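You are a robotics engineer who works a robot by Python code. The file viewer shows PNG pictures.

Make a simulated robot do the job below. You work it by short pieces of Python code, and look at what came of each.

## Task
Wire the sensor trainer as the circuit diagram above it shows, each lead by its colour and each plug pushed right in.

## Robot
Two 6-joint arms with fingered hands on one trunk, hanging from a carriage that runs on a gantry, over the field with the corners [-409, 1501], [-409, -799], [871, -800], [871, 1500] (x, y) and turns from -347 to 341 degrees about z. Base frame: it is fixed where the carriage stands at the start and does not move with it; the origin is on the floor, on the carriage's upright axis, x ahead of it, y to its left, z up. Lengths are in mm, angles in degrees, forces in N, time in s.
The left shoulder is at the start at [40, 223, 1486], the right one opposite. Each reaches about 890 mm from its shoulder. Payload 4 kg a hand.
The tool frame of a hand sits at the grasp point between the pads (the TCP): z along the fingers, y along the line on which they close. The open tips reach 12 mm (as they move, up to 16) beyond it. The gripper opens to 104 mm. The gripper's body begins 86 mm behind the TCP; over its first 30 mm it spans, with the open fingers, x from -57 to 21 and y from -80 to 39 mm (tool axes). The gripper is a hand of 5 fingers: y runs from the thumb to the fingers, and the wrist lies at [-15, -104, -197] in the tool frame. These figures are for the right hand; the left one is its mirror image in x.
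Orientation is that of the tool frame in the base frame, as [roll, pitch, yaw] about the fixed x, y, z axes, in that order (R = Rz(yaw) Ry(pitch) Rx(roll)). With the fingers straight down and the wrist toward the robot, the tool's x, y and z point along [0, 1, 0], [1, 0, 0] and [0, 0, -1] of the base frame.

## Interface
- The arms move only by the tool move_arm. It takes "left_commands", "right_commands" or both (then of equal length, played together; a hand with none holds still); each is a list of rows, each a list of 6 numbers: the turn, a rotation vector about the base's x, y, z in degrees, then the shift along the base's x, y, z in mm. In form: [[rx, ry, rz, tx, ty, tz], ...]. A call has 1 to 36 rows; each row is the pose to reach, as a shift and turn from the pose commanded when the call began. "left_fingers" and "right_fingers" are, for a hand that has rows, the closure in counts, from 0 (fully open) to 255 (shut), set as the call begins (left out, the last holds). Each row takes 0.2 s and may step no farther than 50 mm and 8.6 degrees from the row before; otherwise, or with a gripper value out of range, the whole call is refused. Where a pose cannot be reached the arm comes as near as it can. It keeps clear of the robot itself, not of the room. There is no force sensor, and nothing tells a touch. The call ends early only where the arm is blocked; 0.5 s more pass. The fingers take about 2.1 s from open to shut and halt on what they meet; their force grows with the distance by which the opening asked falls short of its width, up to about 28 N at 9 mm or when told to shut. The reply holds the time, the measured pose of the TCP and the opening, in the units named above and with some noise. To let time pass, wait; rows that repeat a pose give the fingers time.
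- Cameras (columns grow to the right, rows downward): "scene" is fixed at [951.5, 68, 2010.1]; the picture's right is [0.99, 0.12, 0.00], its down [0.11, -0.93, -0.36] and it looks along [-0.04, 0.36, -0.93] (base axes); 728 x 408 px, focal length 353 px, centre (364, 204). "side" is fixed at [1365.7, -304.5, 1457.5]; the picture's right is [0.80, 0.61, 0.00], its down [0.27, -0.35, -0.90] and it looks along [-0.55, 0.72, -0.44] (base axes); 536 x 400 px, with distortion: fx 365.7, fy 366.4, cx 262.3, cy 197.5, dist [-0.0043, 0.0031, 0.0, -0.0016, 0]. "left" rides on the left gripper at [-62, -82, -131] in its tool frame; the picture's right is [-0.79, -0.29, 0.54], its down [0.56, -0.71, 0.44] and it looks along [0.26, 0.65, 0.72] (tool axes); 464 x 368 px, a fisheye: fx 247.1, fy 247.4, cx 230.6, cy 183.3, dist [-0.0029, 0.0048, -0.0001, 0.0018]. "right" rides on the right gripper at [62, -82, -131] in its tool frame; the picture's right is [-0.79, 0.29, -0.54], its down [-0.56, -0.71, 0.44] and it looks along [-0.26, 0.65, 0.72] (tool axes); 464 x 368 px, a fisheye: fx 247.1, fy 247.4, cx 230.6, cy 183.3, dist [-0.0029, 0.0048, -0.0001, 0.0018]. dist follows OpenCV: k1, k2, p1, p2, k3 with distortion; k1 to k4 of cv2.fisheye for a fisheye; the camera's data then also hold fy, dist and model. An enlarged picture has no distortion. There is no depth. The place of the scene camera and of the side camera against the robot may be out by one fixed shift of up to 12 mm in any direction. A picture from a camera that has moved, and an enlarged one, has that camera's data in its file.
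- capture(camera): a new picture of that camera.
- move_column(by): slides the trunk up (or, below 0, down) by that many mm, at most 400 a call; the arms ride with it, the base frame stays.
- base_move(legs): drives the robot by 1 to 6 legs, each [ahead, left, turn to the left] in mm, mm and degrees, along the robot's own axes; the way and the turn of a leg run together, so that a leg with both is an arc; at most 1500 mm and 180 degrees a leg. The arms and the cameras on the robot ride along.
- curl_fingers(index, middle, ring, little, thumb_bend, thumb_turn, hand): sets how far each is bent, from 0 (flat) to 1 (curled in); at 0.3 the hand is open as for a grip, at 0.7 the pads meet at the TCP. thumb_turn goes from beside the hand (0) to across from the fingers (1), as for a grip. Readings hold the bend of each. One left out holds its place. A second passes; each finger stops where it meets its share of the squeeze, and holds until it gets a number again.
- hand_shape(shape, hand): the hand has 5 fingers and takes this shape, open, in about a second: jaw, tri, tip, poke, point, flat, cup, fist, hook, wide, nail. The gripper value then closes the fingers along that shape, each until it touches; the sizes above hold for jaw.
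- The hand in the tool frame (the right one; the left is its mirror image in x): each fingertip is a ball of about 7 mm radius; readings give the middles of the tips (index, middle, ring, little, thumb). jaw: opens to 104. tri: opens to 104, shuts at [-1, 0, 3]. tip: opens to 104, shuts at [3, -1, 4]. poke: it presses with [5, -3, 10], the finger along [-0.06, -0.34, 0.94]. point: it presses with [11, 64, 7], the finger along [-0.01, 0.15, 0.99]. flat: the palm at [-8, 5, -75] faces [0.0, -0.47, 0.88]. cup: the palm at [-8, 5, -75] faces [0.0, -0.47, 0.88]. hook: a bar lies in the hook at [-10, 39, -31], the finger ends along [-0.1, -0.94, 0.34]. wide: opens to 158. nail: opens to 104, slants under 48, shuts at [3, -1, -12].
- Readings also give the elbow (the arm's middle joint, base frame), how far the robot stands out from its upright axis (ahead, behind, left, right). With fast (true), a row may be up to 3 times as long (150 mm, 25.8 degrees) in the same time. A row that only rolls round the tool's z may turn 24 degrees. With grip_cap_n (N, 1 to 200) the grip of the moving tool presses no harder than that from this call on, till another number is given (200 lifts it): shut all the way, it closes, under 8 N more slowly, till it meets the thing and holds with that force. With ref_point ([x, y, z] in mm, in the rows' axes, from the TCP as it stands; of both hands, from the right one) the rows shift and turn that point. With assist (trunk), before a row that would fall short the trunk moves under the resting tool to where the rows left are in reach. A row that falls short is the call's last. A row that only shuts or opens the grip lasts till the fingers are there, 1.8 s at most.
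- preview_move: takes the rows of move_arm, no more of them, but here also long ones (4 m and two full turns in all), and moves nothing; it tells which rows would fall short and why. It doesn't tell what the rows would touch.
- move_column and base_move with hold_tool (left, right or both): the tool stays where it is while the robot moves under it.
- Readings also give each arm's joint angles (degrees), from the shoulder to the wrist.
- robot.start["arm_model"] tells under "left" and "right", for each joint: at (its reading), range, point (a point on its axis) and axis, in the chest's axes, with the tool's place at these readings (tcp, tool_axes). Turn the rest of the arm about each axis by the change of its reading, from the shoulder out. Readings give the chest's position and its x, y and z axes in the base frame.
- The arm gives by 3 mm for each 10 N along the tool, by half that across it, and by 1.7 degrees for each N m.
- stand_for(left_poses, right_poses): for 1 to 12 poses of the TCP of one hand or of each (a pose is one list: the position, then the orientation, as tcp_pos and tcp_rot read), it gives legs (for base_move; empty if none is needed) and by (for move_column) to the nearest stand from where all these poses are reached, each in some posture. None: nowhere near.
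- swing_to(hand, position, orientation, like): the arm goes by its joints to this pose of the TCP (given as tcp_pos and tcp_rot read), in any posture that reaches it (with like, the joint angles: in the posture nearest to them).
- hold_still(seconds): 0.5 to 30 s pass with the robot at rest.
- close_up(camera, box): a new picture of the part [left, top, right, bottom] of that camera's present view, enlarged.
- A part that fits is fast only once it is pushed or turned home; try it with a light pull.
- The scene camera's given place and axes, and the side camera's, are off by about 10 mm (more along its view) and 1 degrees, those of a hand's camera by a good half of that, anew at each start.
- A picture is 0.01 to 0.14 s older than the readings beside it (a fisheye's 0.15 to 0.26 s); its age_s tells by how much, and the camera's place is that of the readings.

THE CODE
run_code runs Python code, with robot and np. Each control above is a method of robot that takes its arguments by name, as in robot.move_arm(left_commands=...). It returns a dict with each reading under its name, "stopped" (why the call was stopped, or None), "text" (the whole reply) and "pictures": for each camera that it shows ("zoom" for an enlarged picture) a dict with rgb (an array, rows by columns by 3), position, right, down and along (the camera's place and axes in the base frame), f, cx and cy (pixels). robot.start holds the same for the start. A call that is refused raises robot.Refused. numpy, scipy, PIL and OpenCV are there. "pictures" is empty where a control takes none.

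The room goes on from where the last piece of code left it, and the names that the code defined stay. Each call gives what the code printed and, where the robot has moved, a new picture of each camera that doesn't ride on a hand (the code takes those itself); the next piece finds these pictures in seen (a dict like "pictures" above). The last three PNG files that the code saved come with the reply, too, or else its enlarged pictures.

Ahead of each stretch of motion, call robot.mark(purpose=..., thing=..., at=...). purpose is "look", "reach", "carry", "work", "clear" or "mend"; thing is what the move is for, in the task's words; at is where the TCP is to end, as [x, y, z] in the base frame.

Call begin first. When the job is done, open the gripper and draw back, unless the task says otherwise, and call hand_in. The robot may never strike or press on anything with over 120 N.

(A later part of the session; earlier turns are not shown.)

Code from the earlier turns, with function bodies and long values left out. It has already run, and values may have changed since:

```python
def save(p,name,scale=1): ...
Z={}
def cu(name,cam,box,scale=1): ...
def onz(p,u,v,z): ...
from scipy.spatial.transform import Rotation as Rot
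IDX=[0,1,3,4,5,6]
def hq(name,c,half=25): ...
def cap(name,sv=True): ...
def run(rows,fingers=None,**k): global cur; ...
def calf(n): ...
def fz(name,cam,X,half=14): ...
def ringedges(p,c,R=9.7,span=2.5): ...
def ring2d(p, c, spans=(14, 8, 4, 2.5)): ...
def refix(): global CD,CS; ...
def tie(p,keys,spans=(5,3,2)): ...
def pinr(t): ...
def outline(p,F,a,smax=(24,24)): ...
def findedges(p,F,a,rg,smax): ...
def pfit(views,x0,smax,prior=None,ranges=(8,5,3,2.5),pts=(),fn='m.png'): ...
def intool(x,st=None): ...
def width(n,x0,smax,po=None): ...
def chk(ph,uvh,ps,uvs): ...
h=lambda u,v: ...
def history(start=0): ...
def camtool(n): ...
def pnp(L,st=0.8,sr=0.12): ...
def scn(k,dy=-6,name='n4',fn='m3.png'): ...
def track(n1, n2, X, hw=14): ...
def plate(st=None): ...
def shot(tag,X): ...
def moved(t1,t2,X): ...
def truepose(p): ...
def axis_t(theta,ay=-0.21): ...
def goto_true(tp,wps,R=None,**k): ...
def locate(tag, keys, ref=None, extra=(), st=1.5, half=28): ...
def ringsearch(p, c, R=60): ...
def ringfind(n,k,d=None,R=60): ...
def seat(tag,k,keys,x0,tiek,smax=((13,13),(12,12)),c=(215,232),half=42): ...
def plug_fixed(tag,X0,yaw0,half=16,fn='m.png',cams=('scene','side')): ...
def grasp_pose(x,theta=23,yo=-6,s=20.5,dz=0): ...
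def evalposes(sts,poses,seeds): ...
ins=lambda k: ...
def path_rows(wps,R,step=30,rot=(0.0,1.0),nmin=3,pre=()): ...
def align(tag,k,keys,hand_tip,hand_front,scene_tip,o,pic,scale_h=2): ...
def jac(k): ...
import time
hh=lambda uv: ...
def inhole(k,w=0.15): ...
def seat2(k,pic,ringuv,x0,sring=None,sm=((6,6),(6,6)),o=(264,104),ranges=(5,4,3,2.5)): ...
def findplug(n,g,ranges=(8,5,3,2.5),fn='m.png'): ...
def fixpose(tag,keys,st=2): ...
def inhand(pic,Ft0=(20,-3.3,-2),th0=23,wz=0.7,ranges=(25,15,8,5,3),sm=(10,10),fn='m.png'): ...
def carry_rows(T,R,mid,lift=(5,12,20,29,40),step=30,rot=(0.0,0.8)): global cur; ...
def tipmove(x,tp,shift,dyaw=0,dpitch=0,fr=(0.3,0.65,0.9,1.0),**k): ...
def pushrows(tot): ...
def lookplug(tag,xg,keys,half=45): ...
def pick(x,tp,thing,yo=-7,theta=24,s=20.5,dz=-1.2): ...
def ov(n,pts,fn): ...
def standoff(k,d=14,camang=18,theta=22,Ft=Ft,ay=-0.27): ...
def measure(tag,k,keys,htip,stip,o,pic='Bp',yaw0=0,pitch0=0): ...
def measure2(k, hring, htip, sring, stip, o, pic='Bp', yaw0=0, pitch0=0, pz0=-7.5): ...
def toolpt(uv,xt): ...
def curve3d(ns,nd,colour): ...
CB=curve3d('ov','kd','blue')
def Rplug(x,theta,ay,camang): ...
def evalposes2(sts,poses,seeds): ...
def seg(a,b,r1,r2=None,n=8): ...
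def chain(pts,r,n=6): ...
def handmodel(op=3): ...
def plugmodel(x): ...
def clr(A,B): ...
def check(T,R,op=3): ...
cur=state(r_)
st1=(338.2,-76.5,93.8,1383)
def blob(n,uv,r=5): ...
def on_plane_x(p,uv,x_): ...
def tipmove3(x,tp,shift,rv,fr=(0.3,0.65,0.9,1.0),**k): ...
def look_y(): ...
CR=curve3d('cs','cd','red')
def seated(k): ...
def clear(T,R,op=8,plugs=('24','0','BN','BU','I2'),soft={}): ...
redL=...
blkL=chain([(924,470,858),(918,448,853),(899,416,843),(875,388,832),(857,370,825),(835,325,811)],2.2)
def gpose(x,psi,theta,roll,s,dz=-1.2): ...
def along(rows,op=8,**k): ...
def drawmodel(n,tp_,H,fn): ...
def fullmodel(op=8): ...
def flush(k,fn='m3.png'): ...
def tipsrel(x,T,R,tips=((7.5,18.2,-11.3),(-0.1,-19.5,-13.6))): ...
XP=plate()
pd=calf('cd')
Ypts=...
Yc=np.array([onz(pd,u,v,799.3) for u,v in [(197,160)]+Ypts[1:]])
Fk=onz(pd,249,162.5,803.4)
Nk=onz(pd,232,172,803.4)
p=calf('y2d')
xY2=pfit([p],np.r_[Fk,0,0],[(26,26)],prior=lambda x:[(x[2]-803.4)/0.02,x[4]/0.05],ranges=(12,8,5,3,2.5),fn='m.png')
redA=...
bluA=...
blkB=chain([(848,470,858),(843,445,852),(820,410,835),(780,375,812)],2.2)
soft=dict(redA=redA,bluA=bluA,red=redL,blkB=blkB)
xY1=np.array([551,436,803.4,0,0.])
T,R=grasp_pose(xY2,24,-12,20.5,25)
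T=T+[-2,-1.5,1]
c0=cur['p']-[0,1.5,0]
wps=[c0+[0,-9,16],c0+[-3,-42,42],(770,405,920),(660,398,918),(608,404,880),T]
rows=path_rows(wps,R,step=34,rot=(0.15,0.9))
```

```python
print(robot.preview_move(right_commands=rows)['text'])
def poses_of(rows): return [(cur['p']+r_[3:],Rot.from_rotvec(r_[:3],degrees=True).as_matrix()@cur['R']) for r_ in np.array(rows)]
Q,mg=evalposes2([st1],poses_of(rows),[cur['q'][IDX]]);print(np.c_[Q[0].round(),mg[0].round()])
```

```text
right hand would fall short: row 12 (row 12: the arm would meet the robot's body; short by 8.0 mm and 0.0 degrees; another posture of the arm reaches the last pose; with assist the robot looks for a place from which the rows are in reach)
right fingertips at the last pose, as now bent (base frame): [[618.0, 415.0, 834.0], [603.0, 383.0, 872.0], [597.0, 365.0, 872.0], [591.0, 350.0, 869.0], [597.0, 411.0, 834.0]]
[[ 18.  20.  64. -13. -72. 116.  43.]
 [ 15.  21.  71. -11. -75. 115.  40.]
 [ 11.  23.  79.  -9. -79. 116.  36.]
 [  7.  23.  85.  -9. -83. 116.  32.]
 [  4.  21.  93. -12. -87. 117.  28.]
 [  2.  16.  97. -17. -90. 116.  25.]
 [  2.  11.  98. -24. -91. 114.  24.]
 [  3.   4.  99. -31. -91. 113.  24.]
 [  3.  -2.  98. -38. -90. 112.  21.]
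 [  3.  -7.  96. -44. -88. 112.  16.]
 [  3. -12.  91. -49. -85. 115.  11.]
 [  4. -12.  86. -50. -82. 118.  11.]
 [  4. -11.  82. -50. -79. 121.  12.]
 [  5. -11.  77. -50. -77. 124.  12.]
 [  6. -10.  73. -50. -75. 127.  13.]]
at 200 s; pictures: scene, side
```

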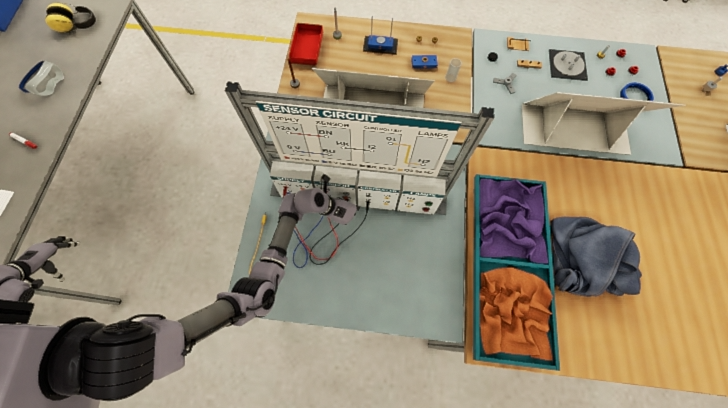

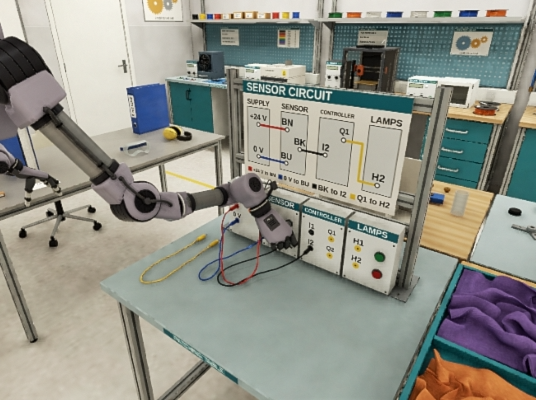

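```python
def pv(poses):
    rows=[[float(v) for v in np.r_[Rot.from_matrix(R_@cur['R'].T).as_rotvec(degrees=True),np.array(T_)-cur['p']]] for T_,R_ in poses]
    return robot.preview_move(right_commands=rows)['text'].split('\n')[0][:150]
for yo in (-7,-12):
    T,R=grasp_pose(xY2,24,yo,20.5,-1.2)
    for d in ((0,0,0),(0,0,27),(-3,-5,55),(0,0,85),(5,0,110),(10,-10,125),(0,-20,40),(20,-50,70),(50,-80,100)):
        Q,mg=evalposes2([st1],[(T+d,R)],[cur['q'][IDX]]);print(yo,d,Q[0,0,:3].round(1),pv([((720,420,900),R),(T+d,R)]))
```

```text
-7 (0, 0, 0) [ 5.2 -8.7 69.1] every row is in reach
-7 (0, 0, 27) [ 4.4 -9.4 75.2] every row is in reach
-7 (-3, -5, 55) [  3.2 -10.8  81.8] every row is in reach
-7 (0, 0, 85) [  4.1 -11.1  86.5] every row is in reach
-7 (5, 0, 110) [  4.5 -11.1  90.9] every row is in reach
-7 (10, -10, 125) [  3.2 -11.1  95.3] every row is in reach
-7 (0, -20, 40) [  0.8 -10.4  81.8] every row is in reach
-7 (20, -50, 70) [-4.5 -9.5 93.5] every row is in reach
-7 (50, -80, 100) [ -9.3  -6.1 104.5] every row is in reach
-12 (0, 0, 0) [ 6.9 -9.1 66.8] every row is in reach
-12 (0, 0, 27) [ 6.1 -9.9 73. ] every row is in reach
-12 (-3, -5, 55) [  4.8 -11.2  79.6] every row is in reach
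-12 (0, 0, 85) [  5.7 -11.5  84.3] every row is in reach
-12 (5, 0, 110) [  6.  -11.5  88.7] every row is in reach
-12 (10, -10, 125) [  4.8 -11.6  93.1] every row is in reach
-12 (0, -20, 40) [  2.4 -10.9  79.7] every row is in reach
-12 (20, -50, 70) [ -2.9 -10.1  91.6] every row is in reach
-12 (50, -80, 100) [ -7.7  -6.9 102.7] every row is in reach
at 200 s; pictures: scene, side
```

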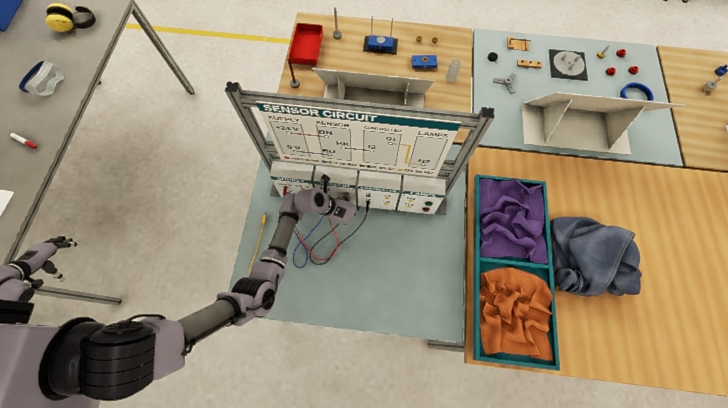

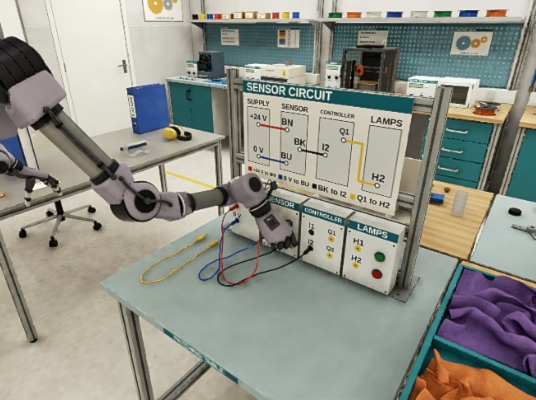

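```python
robot.mark(purpose='clear',thing='black plug in socket BK',at=[float(v) for v in cur['p']+[0,-12,17]])
run([[0]*6],fingers=200,grip_cap_n=5)
T,R=grasp_pose(xY2,24,-10,20.5,26);T=T+[-1,-1.5,1]
c0=cur['p']
wps=[c0+[0,-9,16],c0+[-3,-42,42],(770,408,918),(670,405,914),(616,410,876),T]
rows=path_rows(wps,R,step=34,rot=(0.15,0.9))
along(rows,9,plugs=('0','24','BN','BU','BK','I2'),soft=soft)
t_=robot.preview_move(right_commands=rows)['text'];print(t_[:200])
if t_.startswith('every row'):
    robot.mark(purpose='reach',thing='first yellow plug',at=[float(v) for v in T])
    run(rows);time.sleep(0.4)
    flush('BK');cap('d0')
```

```text
t 201.7 p [844.6 489.1 850.8] rot [-168.6, -21.9, 71.5] w 24.0 tips [  7.9  18.2 -12.2] [ -0.1 -20.4 -13.4] q [ 20.  20.   0.  60. -13. -69. 116.] chest z 1384.4 stopped None
  ! right joints allow a turn about the tool's z of: [60.0, -80.0]
[845. 483. 862.] {'BN': ('thumb', 12.4), 'BK': ('index', 9.7)}
[844. 471. 875.] {'BN': ('thumb', 13.5)}
[843. 453. 889.] {}
[835. 436. 900.] {}
[811. 420. 911.] {}
[779. 409. 918.] {}
[749. 407. 918.] {}
[715. 406. 917.] {}
[683. 405. 915.] {}
[655. 405. 910.] {}
[628. 408. 893.] {'redA': ('index', 13.4)}
[615. 410. 873.] {'redA': ('index', 6.7)}
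[612. 413. 854.] {'redA': ('index', 1.4)}
[610. 415. 835.] {'redA': ('index', 5.0), 'bluA': ('index', 4.7)}
[610. 416. 821.] {'bluA': ('index', -2.7)}
every row is in reach
right fingertips at the last pose, as now bent (base frame): [[629.0, 417.0, 836.0], [603.0, 390.0, 863.0], [597.0, 373.0, 864.0], [592.0, 356.0, 865.0], [590.0, 416.0, 836.0]]
t 205.2 p [608.8 418.  823.1] rot [-175.7, -23.0, 78.2] w 23.8 tips [  7.9  18.2 -12.2] [ -0.1 -20.4 -13.4] q [  5.  -9.   0.  75. -49. -74. 124.] chest z 1384.5 stopped None
  ! right joints allow a turn about the tool's z of: [60.0, -90.0]
at 205 s; pictures: scene, side, m3.png, d0.png
```

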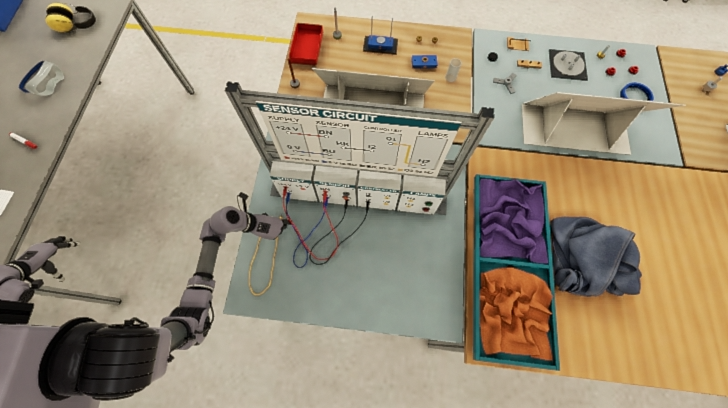

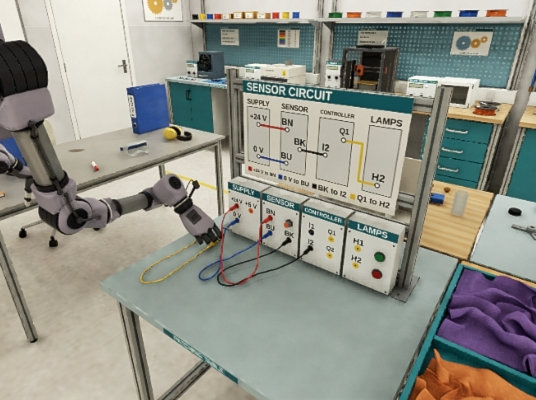

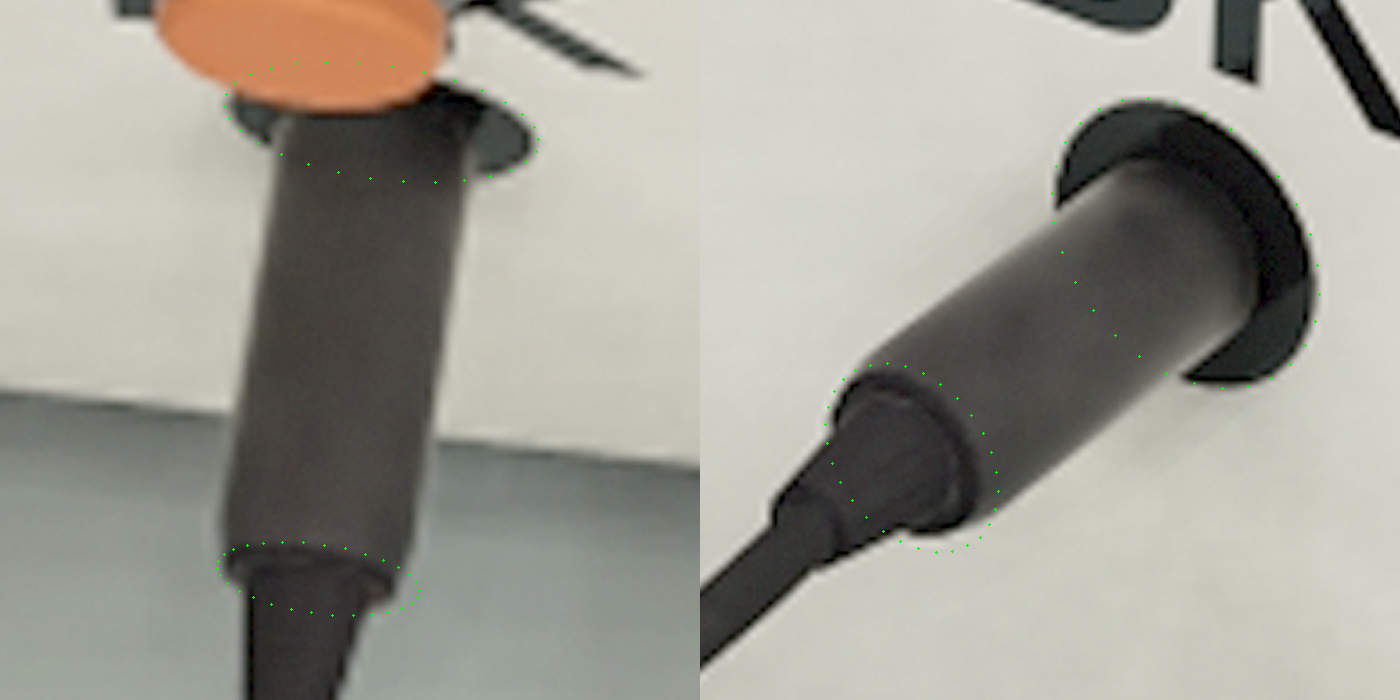

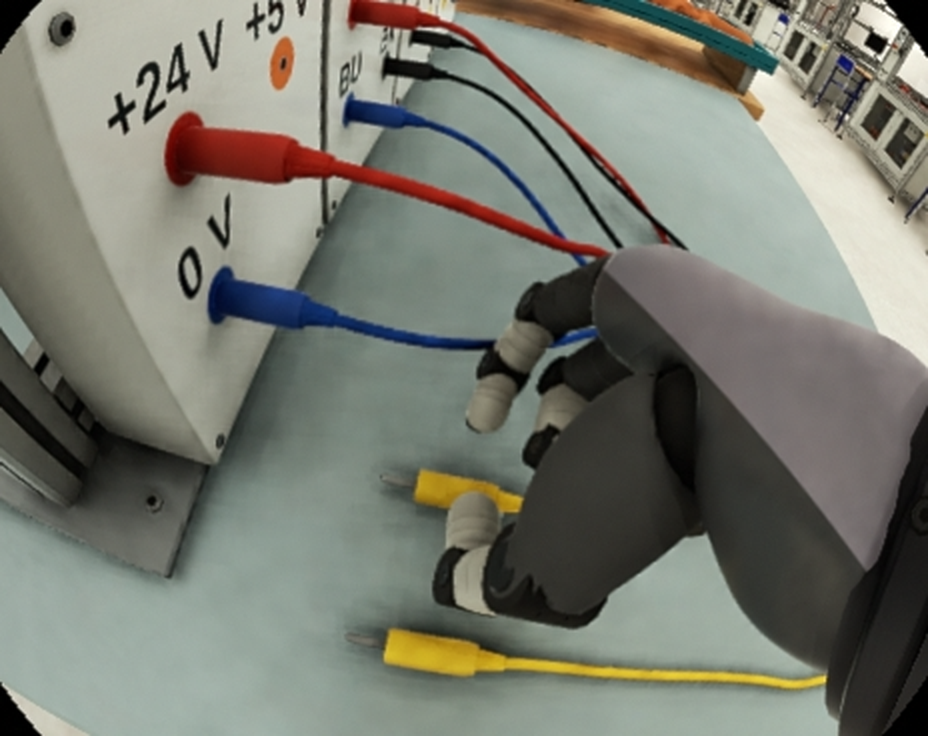

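```python
x,tp=lookplug('d1',xY2,['5'])
fz('ca','scene',np.array([640,405,830.]),22);fz('cb','side',np.array([640,405,830.]),24)
save(Z['ca'],'ca.png',1);save(Z['cb'],'cb.png',2)
CB=curve3d('ca','cb','blue');m=CB[(CB[:,0]<700)];m=m[np.argsort(m[:,1])];print(m[::max(1,len(m)//22)].round().tolist())
```

```text
ring d15 5 [12.2, -0.2] scale -0.009 med 0.39 72 q 40.0
pnp [-1.33, 0.3, -0.38] [-0.0, -0.01, -0.01] res [-0.0, 0.0, -0.7, 0.2, -0.2, -0.0, -0.1, -0.1]
F [611.83, 437.04, 803.4] yaw/pitch [0.1, -0.0] tip [611.8, 450.99, 803.4] [(73, 71, 0.16)]
true [609.18 419.24 823.56] reading [608.8 418.  823.1] scene fit [612.23 437.67 803.4   -0.16   0.  ]
[[695.0, 337.0, 807.0], [698.0, 343.0, 808.0], [699.0, 359.0, 801.0], [698.0, 361.0, 823.0], [696.0, 365.0, 824.0], [657.0, 423.0, 841.0], [655.0, 426.0, 842.0], [652.0, 429.0, 840.0], [649.0, 433.0, 837.0], [647.0, 437.0, 849.0], [643.0, 444.0, 851.0], [642.0, 448.0, 853.0], [639.0, 451.0, 850.0], [640.0, 454.0, 855.0], [640.0, 456.0, 855.0], [639.0, 458.0, 855.0], [639.0, 460.0, 856.0], [638.0, 461.0, 856.0], [639.0, 463.0, 857.0], [639.0, 465.0, 857.0], [638.0, 467.0, 857.0], [638.0, 469.0, 857.0], [638.0, 472.0, 859.0], [638.0, 473.0, 859.0]]
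at 205 s; pictures: m.png, ca.png, cb.png
```

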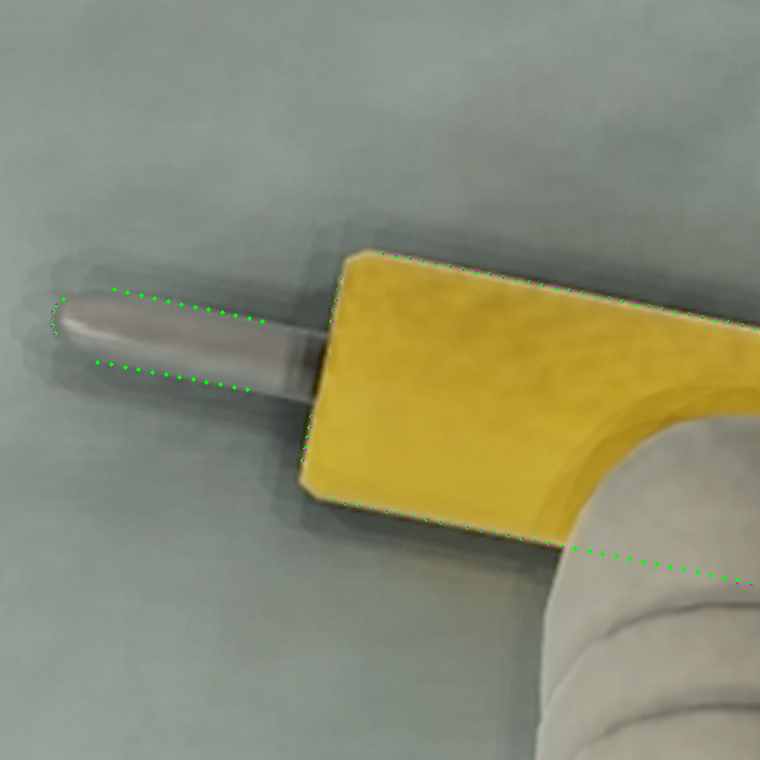

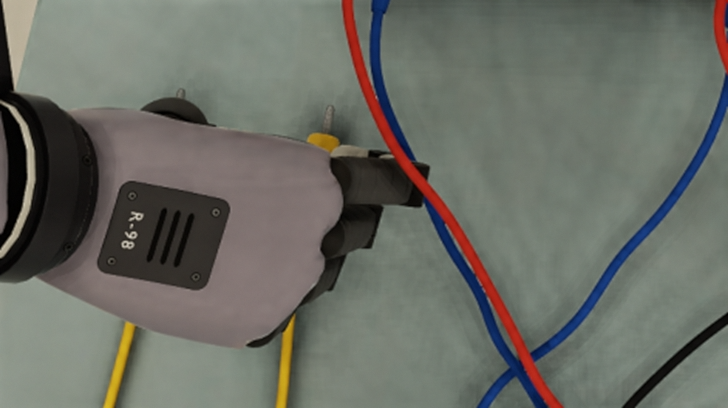

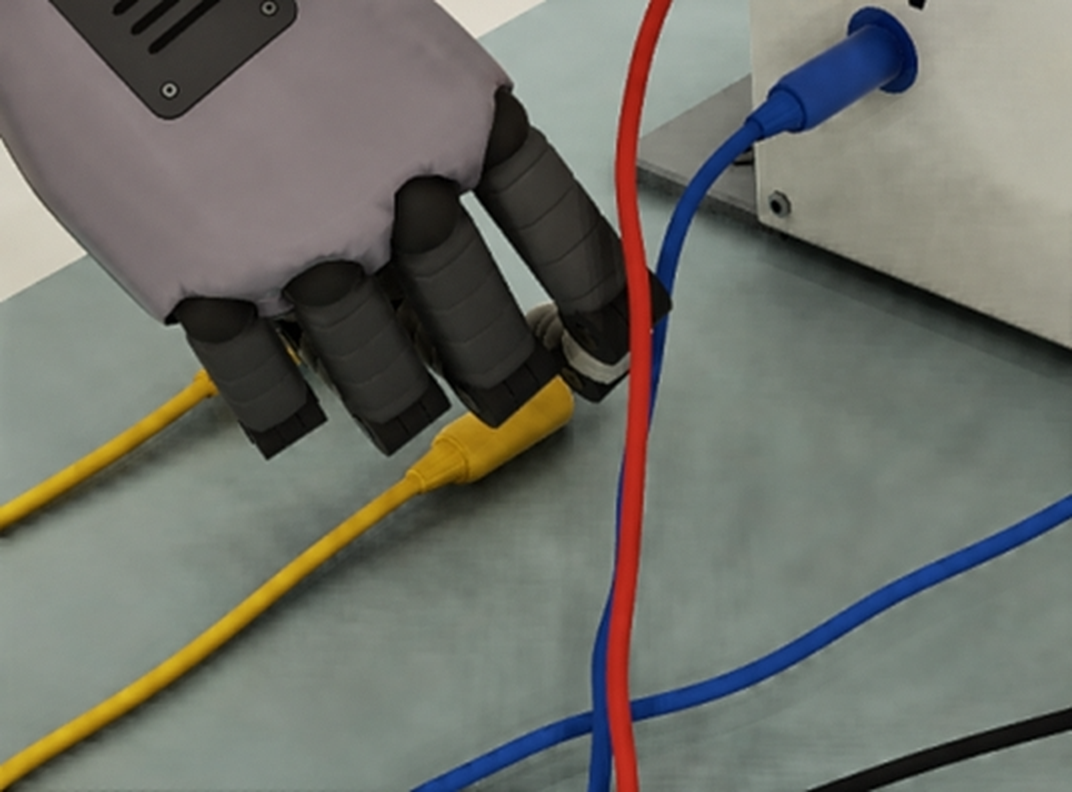

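```python
tpk=dict(p=tp['p']-[-0.4,0.8,1.1],R=tp['R'])
pick(x,tpk,'first yellow plug',yo=-10,s=20.5)
Ft_,a_=inhand('Yp',Ft0=(21,-3,-1),th0=24)
```

```text
t 206.6 p [611.2 415.5 795.3] rot [-175.7, -23.0, 78.3] w 23.7 tips [  8.3  16.3 -11.7] [  1.6 -19.6 -12.5] q [  6.  -9.   0.  69. -50. -70. 129.] chest z 1384.5 stopped None
  ! right joints allow a turn about the tool's z of: [60.0, -90.0]
t 207.9 p [611.1 415.7 795.1] rot [-175.7, -23.0, 78.1] w 8.0 tips [  6.5   8.5 -12. ] [  0.2 -13.5 -13.7] q [  6.  -9.   0.  69. -50. -70. 128.] chest z 1384.4 stopped None
  ! right joints allow a turn about the tool's z of: [60.0, -90.0]
F [609.92, 435.65, 804.68] yaw/pitch [3.9, 0.1] tip [608.96, 449.57, 804.7] [(37, 36, 0.08)]
in tool F [21.24, -4.98, -1.55] axis [0.887, -0.244, 0.392] theta 23.8 pinch [3.5, -0.1, -9.38]
at 208 s; pictures: scene, side, m2.png, m.png
```

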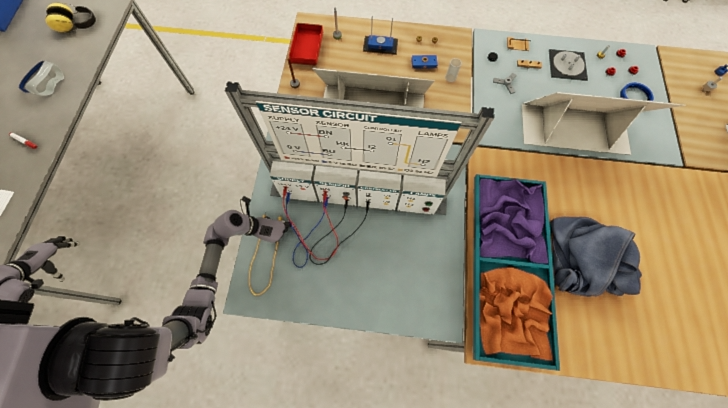

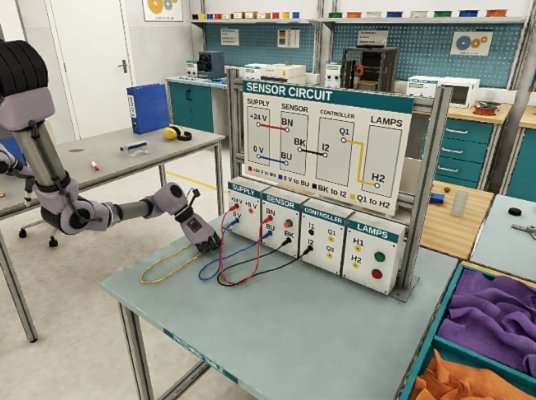

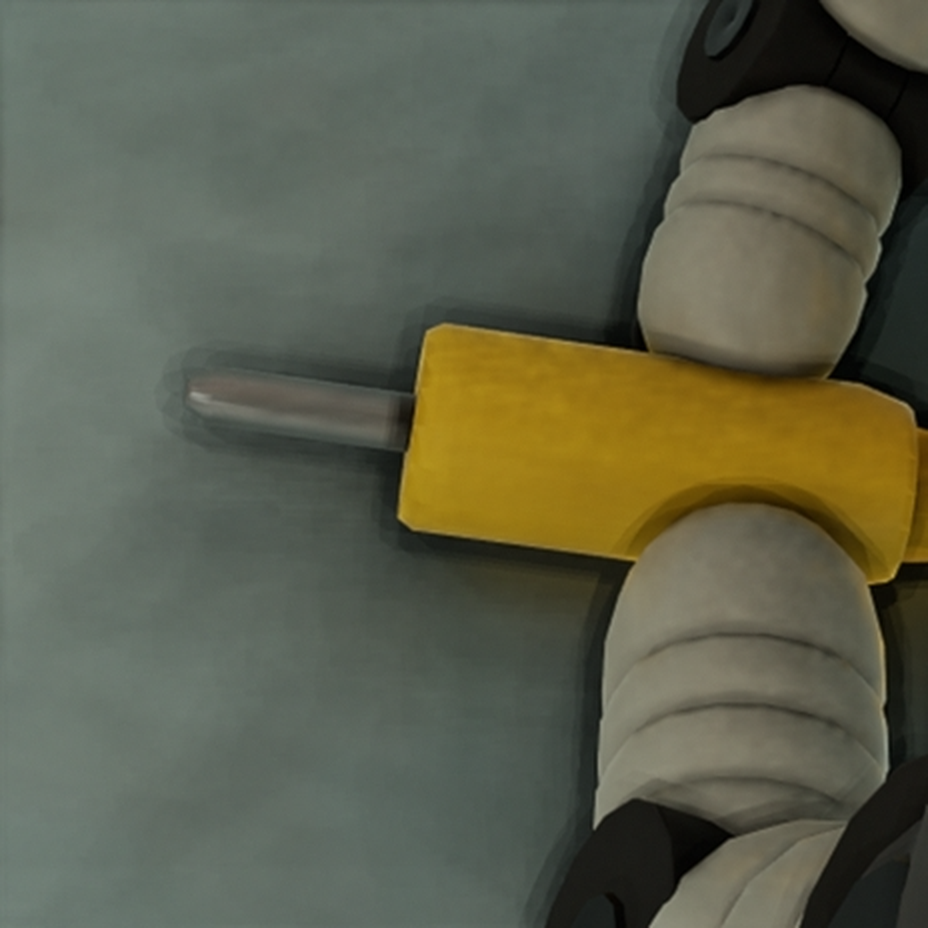

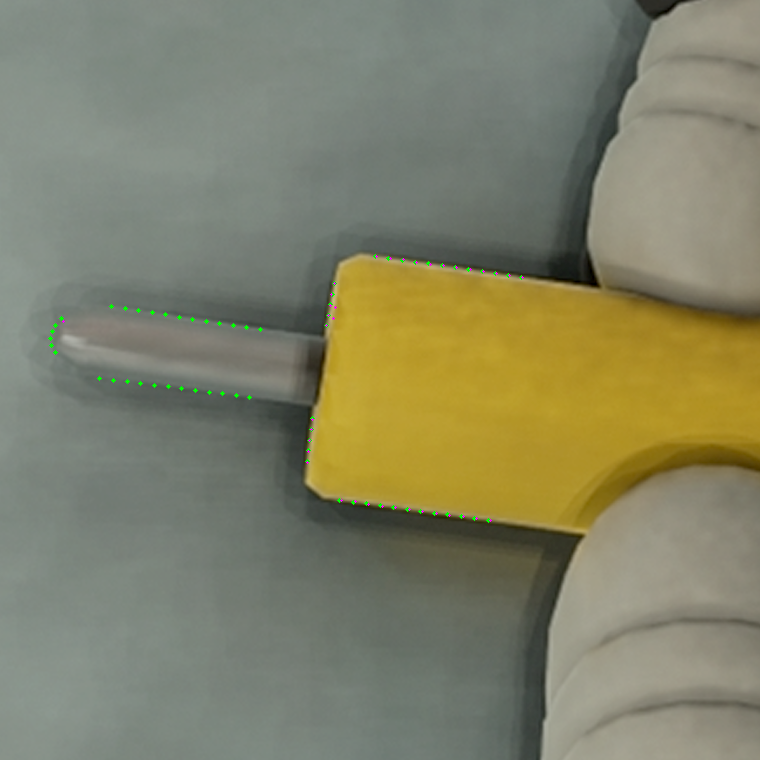

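```python
T,R=standoff('Q1',14,22,theta=22,Ft=np.array([21.6,-4,-2.3]),ay=-0.21);T=T+[-0.8,-2,1.0];print(T,Rot.from_matrix(R).as_euler('xyz',degrees=True))
Q,mg=evalposes2([st1],[(T,R),(T+[0,36,5],R)],[cur['q'][IDX]]);print(Q.round(),mg.round(),clear(T+[0,30,0],R,0,plugs=('I2',)))
c0=cur['p']
wps=[c0+[-1,-2,12],c0+[-2,-16,36],(622,365,872),(690,330,925),(810,325,948),(925,365,938),T+[-6,-32,6],T]
rows=path_rows(wps,R,step=32,rot=(0.15,0.8))
along(rows,0,plugs=('0','24','BN','BU','BK','I2'),soft=dict(soft,blk=blkL))
Q,mg=evalposes2([st1],poses_of(rows),[cur['q'][IDX]]);print(mg.round())
print(len(rows),robot.preview_move(right_commands=rows)['text'][:200])
```

```text
[986.53 462.75 904.61] [-173.12  -20.47   75.38]
[[[ 21.  34.  56.  -1. -66. 105.]
  [ 31.  31.  43.  -6. -61. 103.]]] [[49. 41.]] {'panel': ('thumb', 11.7), 'table': ('index', 113.4), 'nose': ('thumb', 83.0), 'I2': ('thumb', 62.3)}
[610. 414. 806.] {'bluA': ('back', -4.2)}
[609. 408. 820.] {'bluA': ('back', 5.5)}
[609. 397. 835.] {}
[613. 383. 851.] {}
[620. 368. 868.] {}
[631. 356. 885.] {}
[650. 343. 903.] {}
[675. 333. 918.] {}
[700. 329. 928.] {}
[730. 327. 937.] {}
[761. 326. 943.] {}
[794. 325. 947.] {}
[824. 326. 948.] {}
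[855. 333. 946.] {}
[885. 344. 944.] {}
[911. 357. 940.] {}
[932. 370. 936.] {}
[951. 386. 929.] {}
[966. 404. 921.] {}
[977. 421. 914.] {}
[982. 437. 909.] {}
[985. 451. 906.] {}
[987. 463. 905.] {}
[[13. 13. 12. 11. 11. 12. 15. 19. 23. 21. 19. 19. 21. 25. 28. 32. 34. 37. 40. 43. 45. 47. 49.]]
23 every row is in reach
right fingertips at the last pose, as now bent (base frame): [[995.0, 464.0, 916.0], [981.0, 436.0, 948.0], [974.0, 420.0, 950.0], [968.0, 403.0, 950.0], [972.0, 461.0, 918.0]]
at 208 s; pictures: scene, side
```

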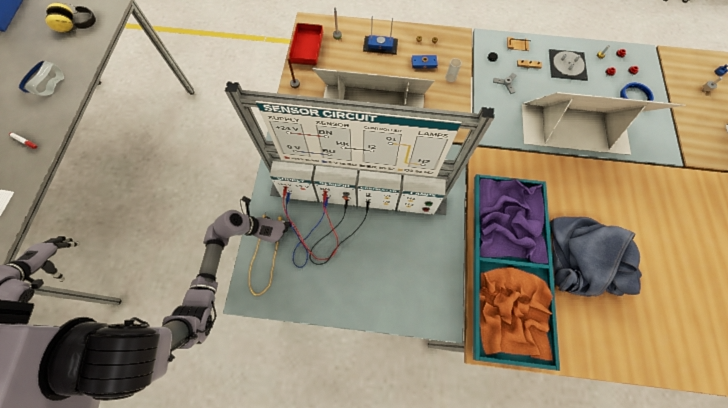

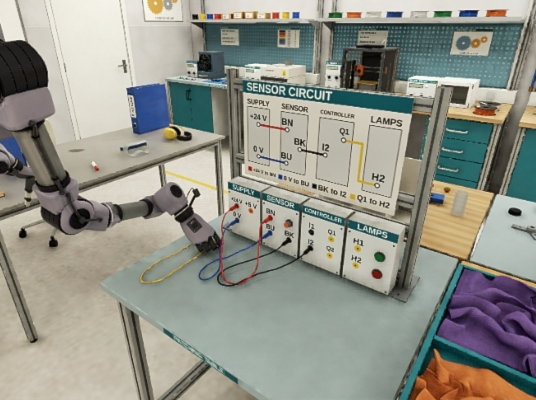

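```python
robot.mark(purpose='carry',thing='first yellow plug to socket Q1',at=[float(v) for v in T])
run(rows,fingers=255,grip_cap_n=13)
time.sleep(0.4)
cap('b0');hq('Bp',(200,232),40);save(Z['Bp'],'m2.png',2);o=scn('Q1',-12)
```

```text
t 213.2 p [986.9 464.8 902.9] rot [-173.1, -20.6, 75.8] w 5.5 tips [  6.4   7.6 -12.1] [  0.7 -13.1 -13.1] q [ 21.  34.   0.  55.  -1. -64. 105.] chest z 1384.4 stopped None
  ! right joints allow a turn about the tool's z of: [30.0, -70.0]
crop origin [264 103]
at 213 s; pictures: scene, side, b0.png, m2.png, m3.png
```

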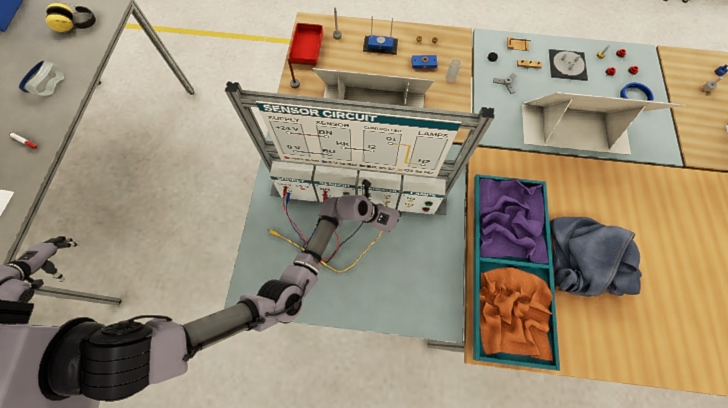

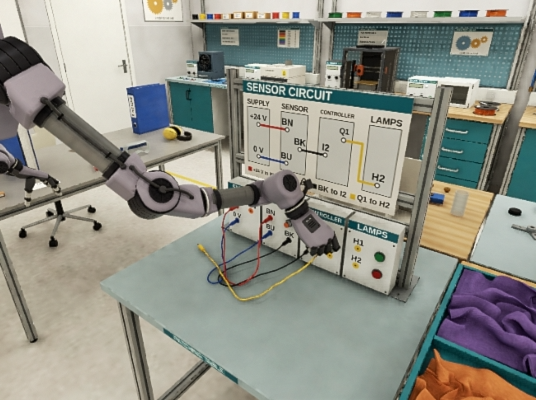

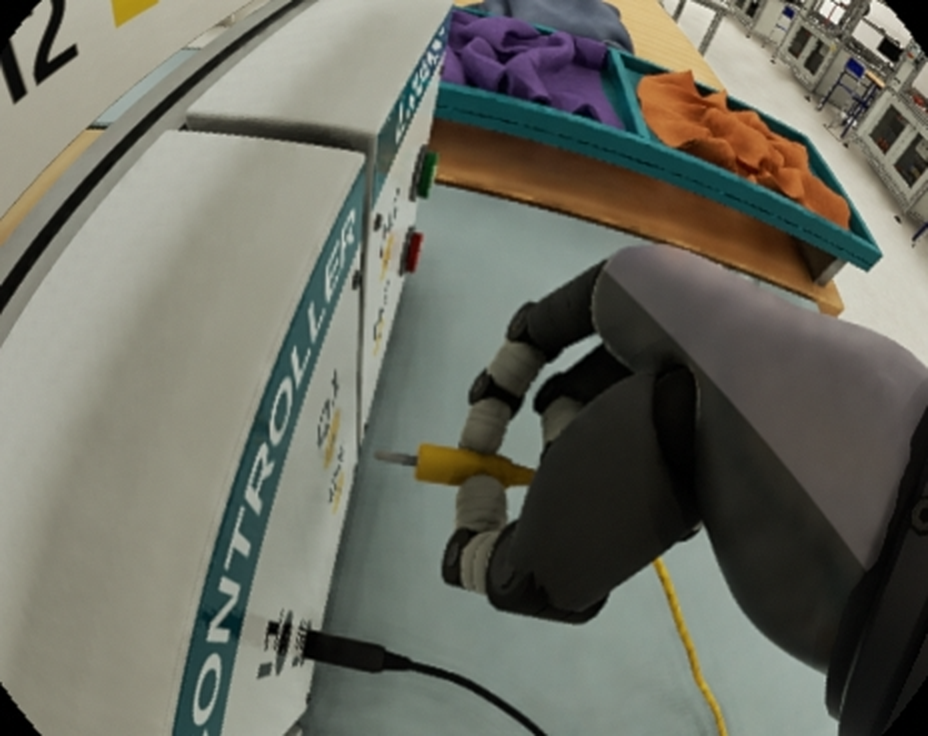

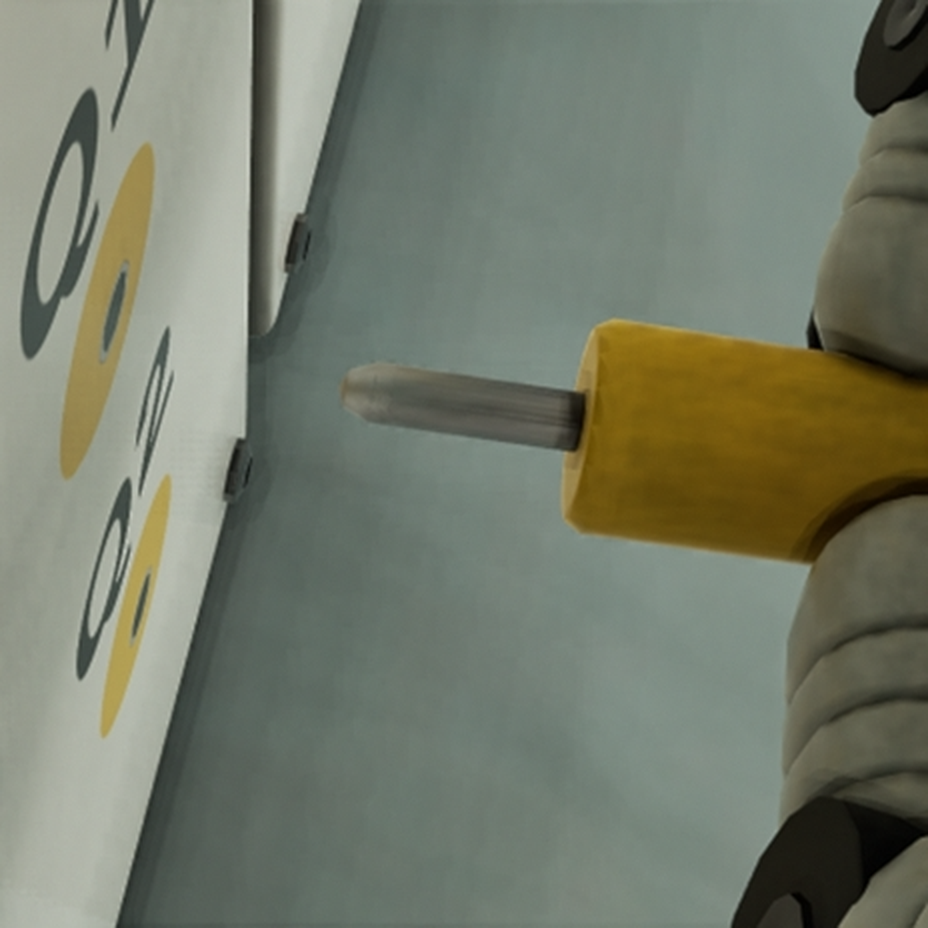

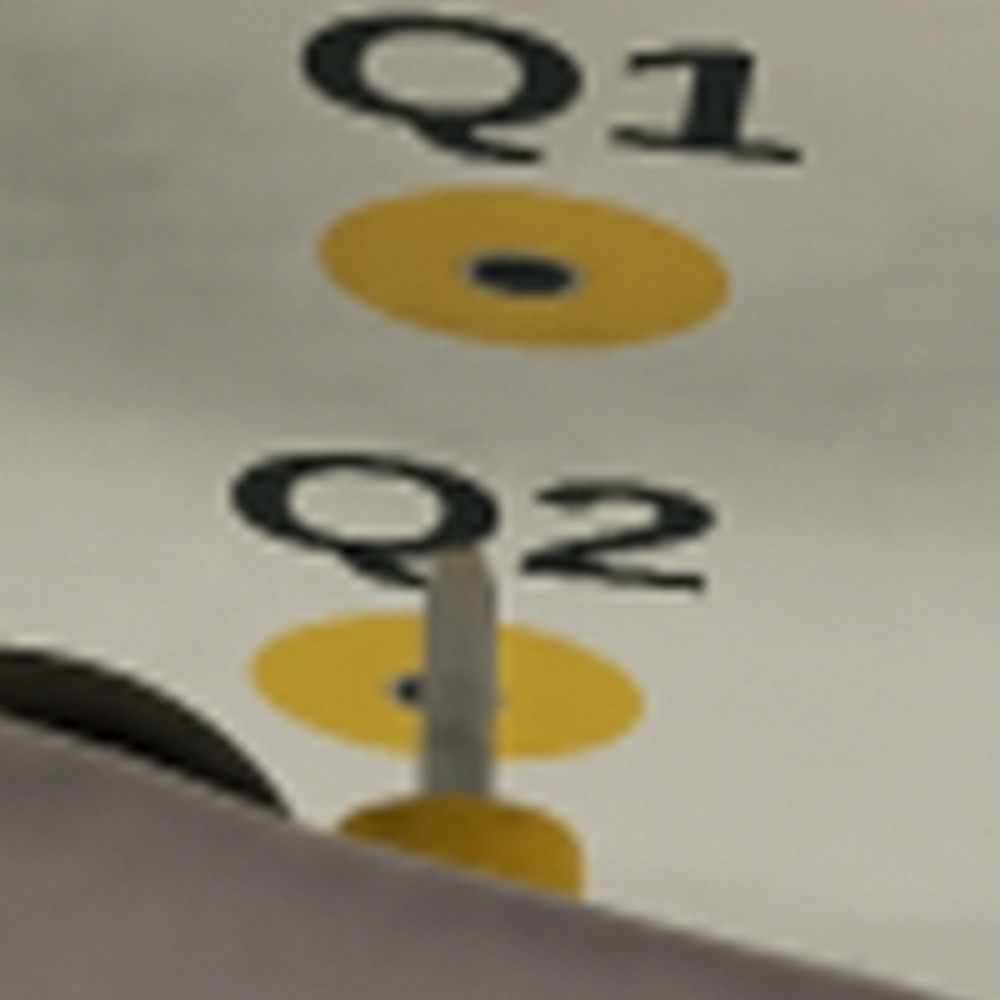

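```python
x,tp=measure2('Q1',(116,310),(342,391),(524,275),(463,546),o,yaw0=4,pitch0=2)
print(x,jac('Q1'),cur['p']-T)
```

```text
pnp [-0.76, -1.6, 0.04] [0.01, -0.0, 0.0] res [-0.0, -0.0, -0.3, -0.5, 0.0, 0.1, -0.0, 0.0]
tip-socket: both [ -1.59 -13.36  -1.41] [0.08 0.08] lateral [ -1.58 -13.4   -1.57] vertical [ -1.75 -13.43  -1.15]
F [988.83, 485.01, 909.69] yaw/pitch [4.1, 2.2] tip [987.82, 498.91, 910.24] [(50, 47, 0.41)]
in tool F [20.7, -4.31, 0.42] axis [0.903, -0.275, 0.331] theta 20.1 pinch [3.5, 0.93, -5.89]
hand-only tip-socket [ -0.79 -13.37  -3.52] true [988.33 465.19 902.34] reading [986.9 464.8 902.9]
[988.04 484.97 911.63   4.14   2.25] [[21.3, 2.3], [1.9, -19.7], [1.5, -7.9]] [ 0.37  2.05 -1.71]
at 213 s; pictures: m.png
```

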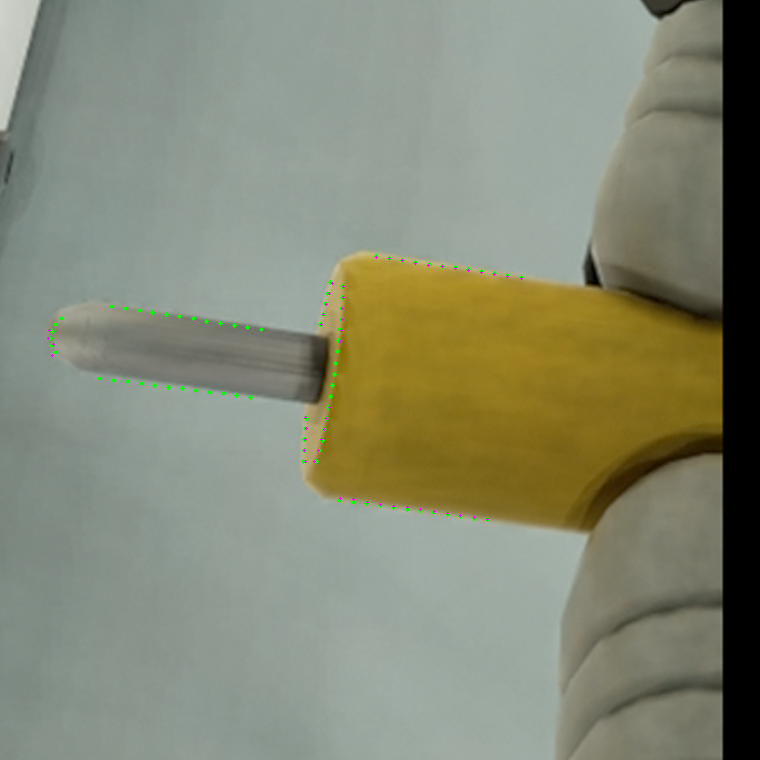

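```python
tipmove(x,tp,(1.7,10.2,0.8),dyaw=-4.2)
time.sleep(0.4)
hq('Bp',(200,232),38);save(Z['Bp'],'m2.png',2);o=scn('Q1',-6)
```

```text
t 214.6 p [984.6 472.2 903.6] rot [-173.2, -20.5, 71.8] w 6.2 tips [  6.4   7.6 -12.1] [  0.7 -13.1 -13.1] q [ 25.  33.   0.  50.  -5. -65. 108.] chest z 1384.4 stopped None
  ! right joints allow a turn about the tool's z of: [30.0, -70.0]
crop origin [264 104]
at 215 s; pictures: scene, side, m2.png, m3.png
```

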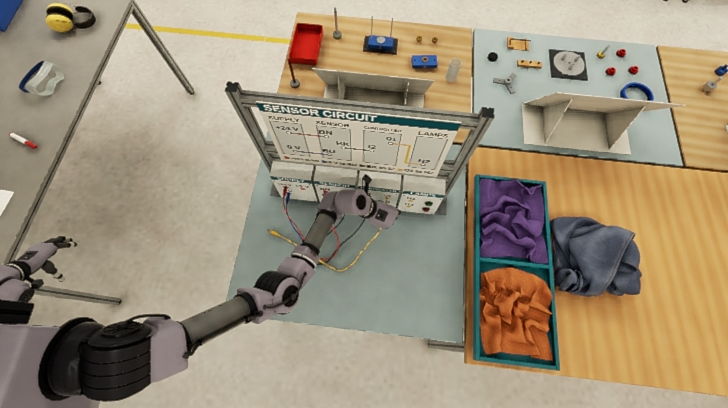

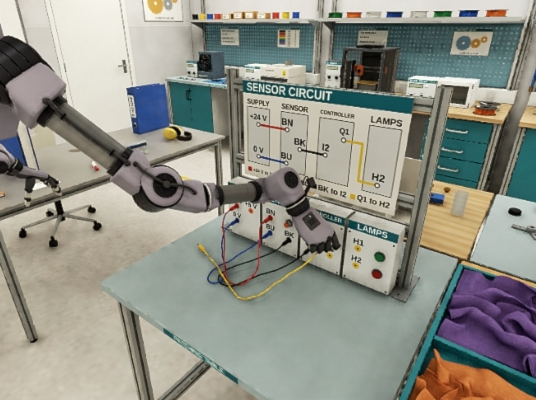

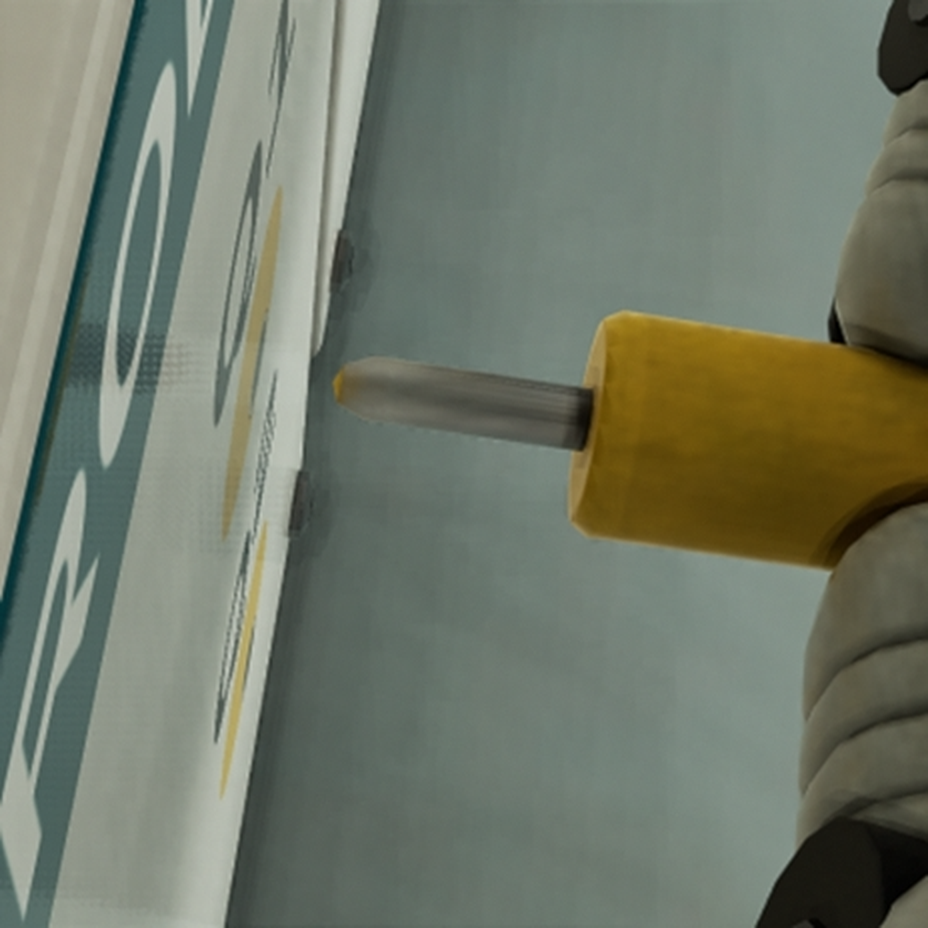

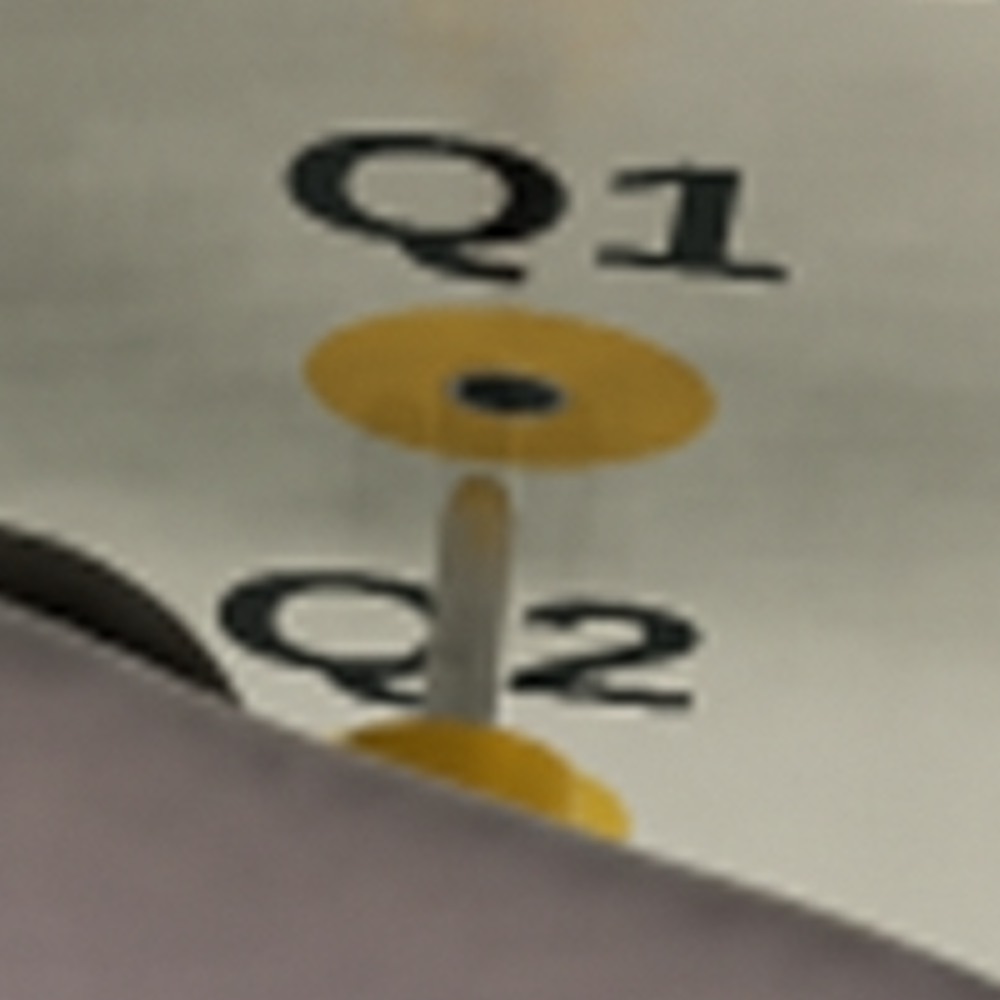

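```python
x,tp=measure2('Q1',(254.5,363),(333,386),(509,393),(482,474),o,yaw0=0,pitch0=3)
```

```text
pnp [-1.71, -2.02, -0.02] [0.01, -0.01, 0.0] res [-0.0, -0.0, -0.6, -0.7, -0.0, 0.1, -0.1, 0.0]
tip-socket: both [-0.89 -4.38  0.41] [0.05 0.05] lateral [-0.91 -4.41  0.35] vertical [-0.96 -4.41  0.49]
F [987.92, 493.9, 912.85] yaw/pitch [-1.3, -0.0] tip [988.23, 507.85, 912.84] [(47, 30, 0.49)]
in tool F [21.02, -4.62, -0.35] axis [0.896, -0.251, 0.368] theta 22.3 pinch [3.5, 0.29, -7.54]
hand-only tip-socket [-0.39 -4.43 -0.91] true [986.16 474.08 904.65] reading [984.6 472.2 903.6]
at 215 s; pictures: m.png
```

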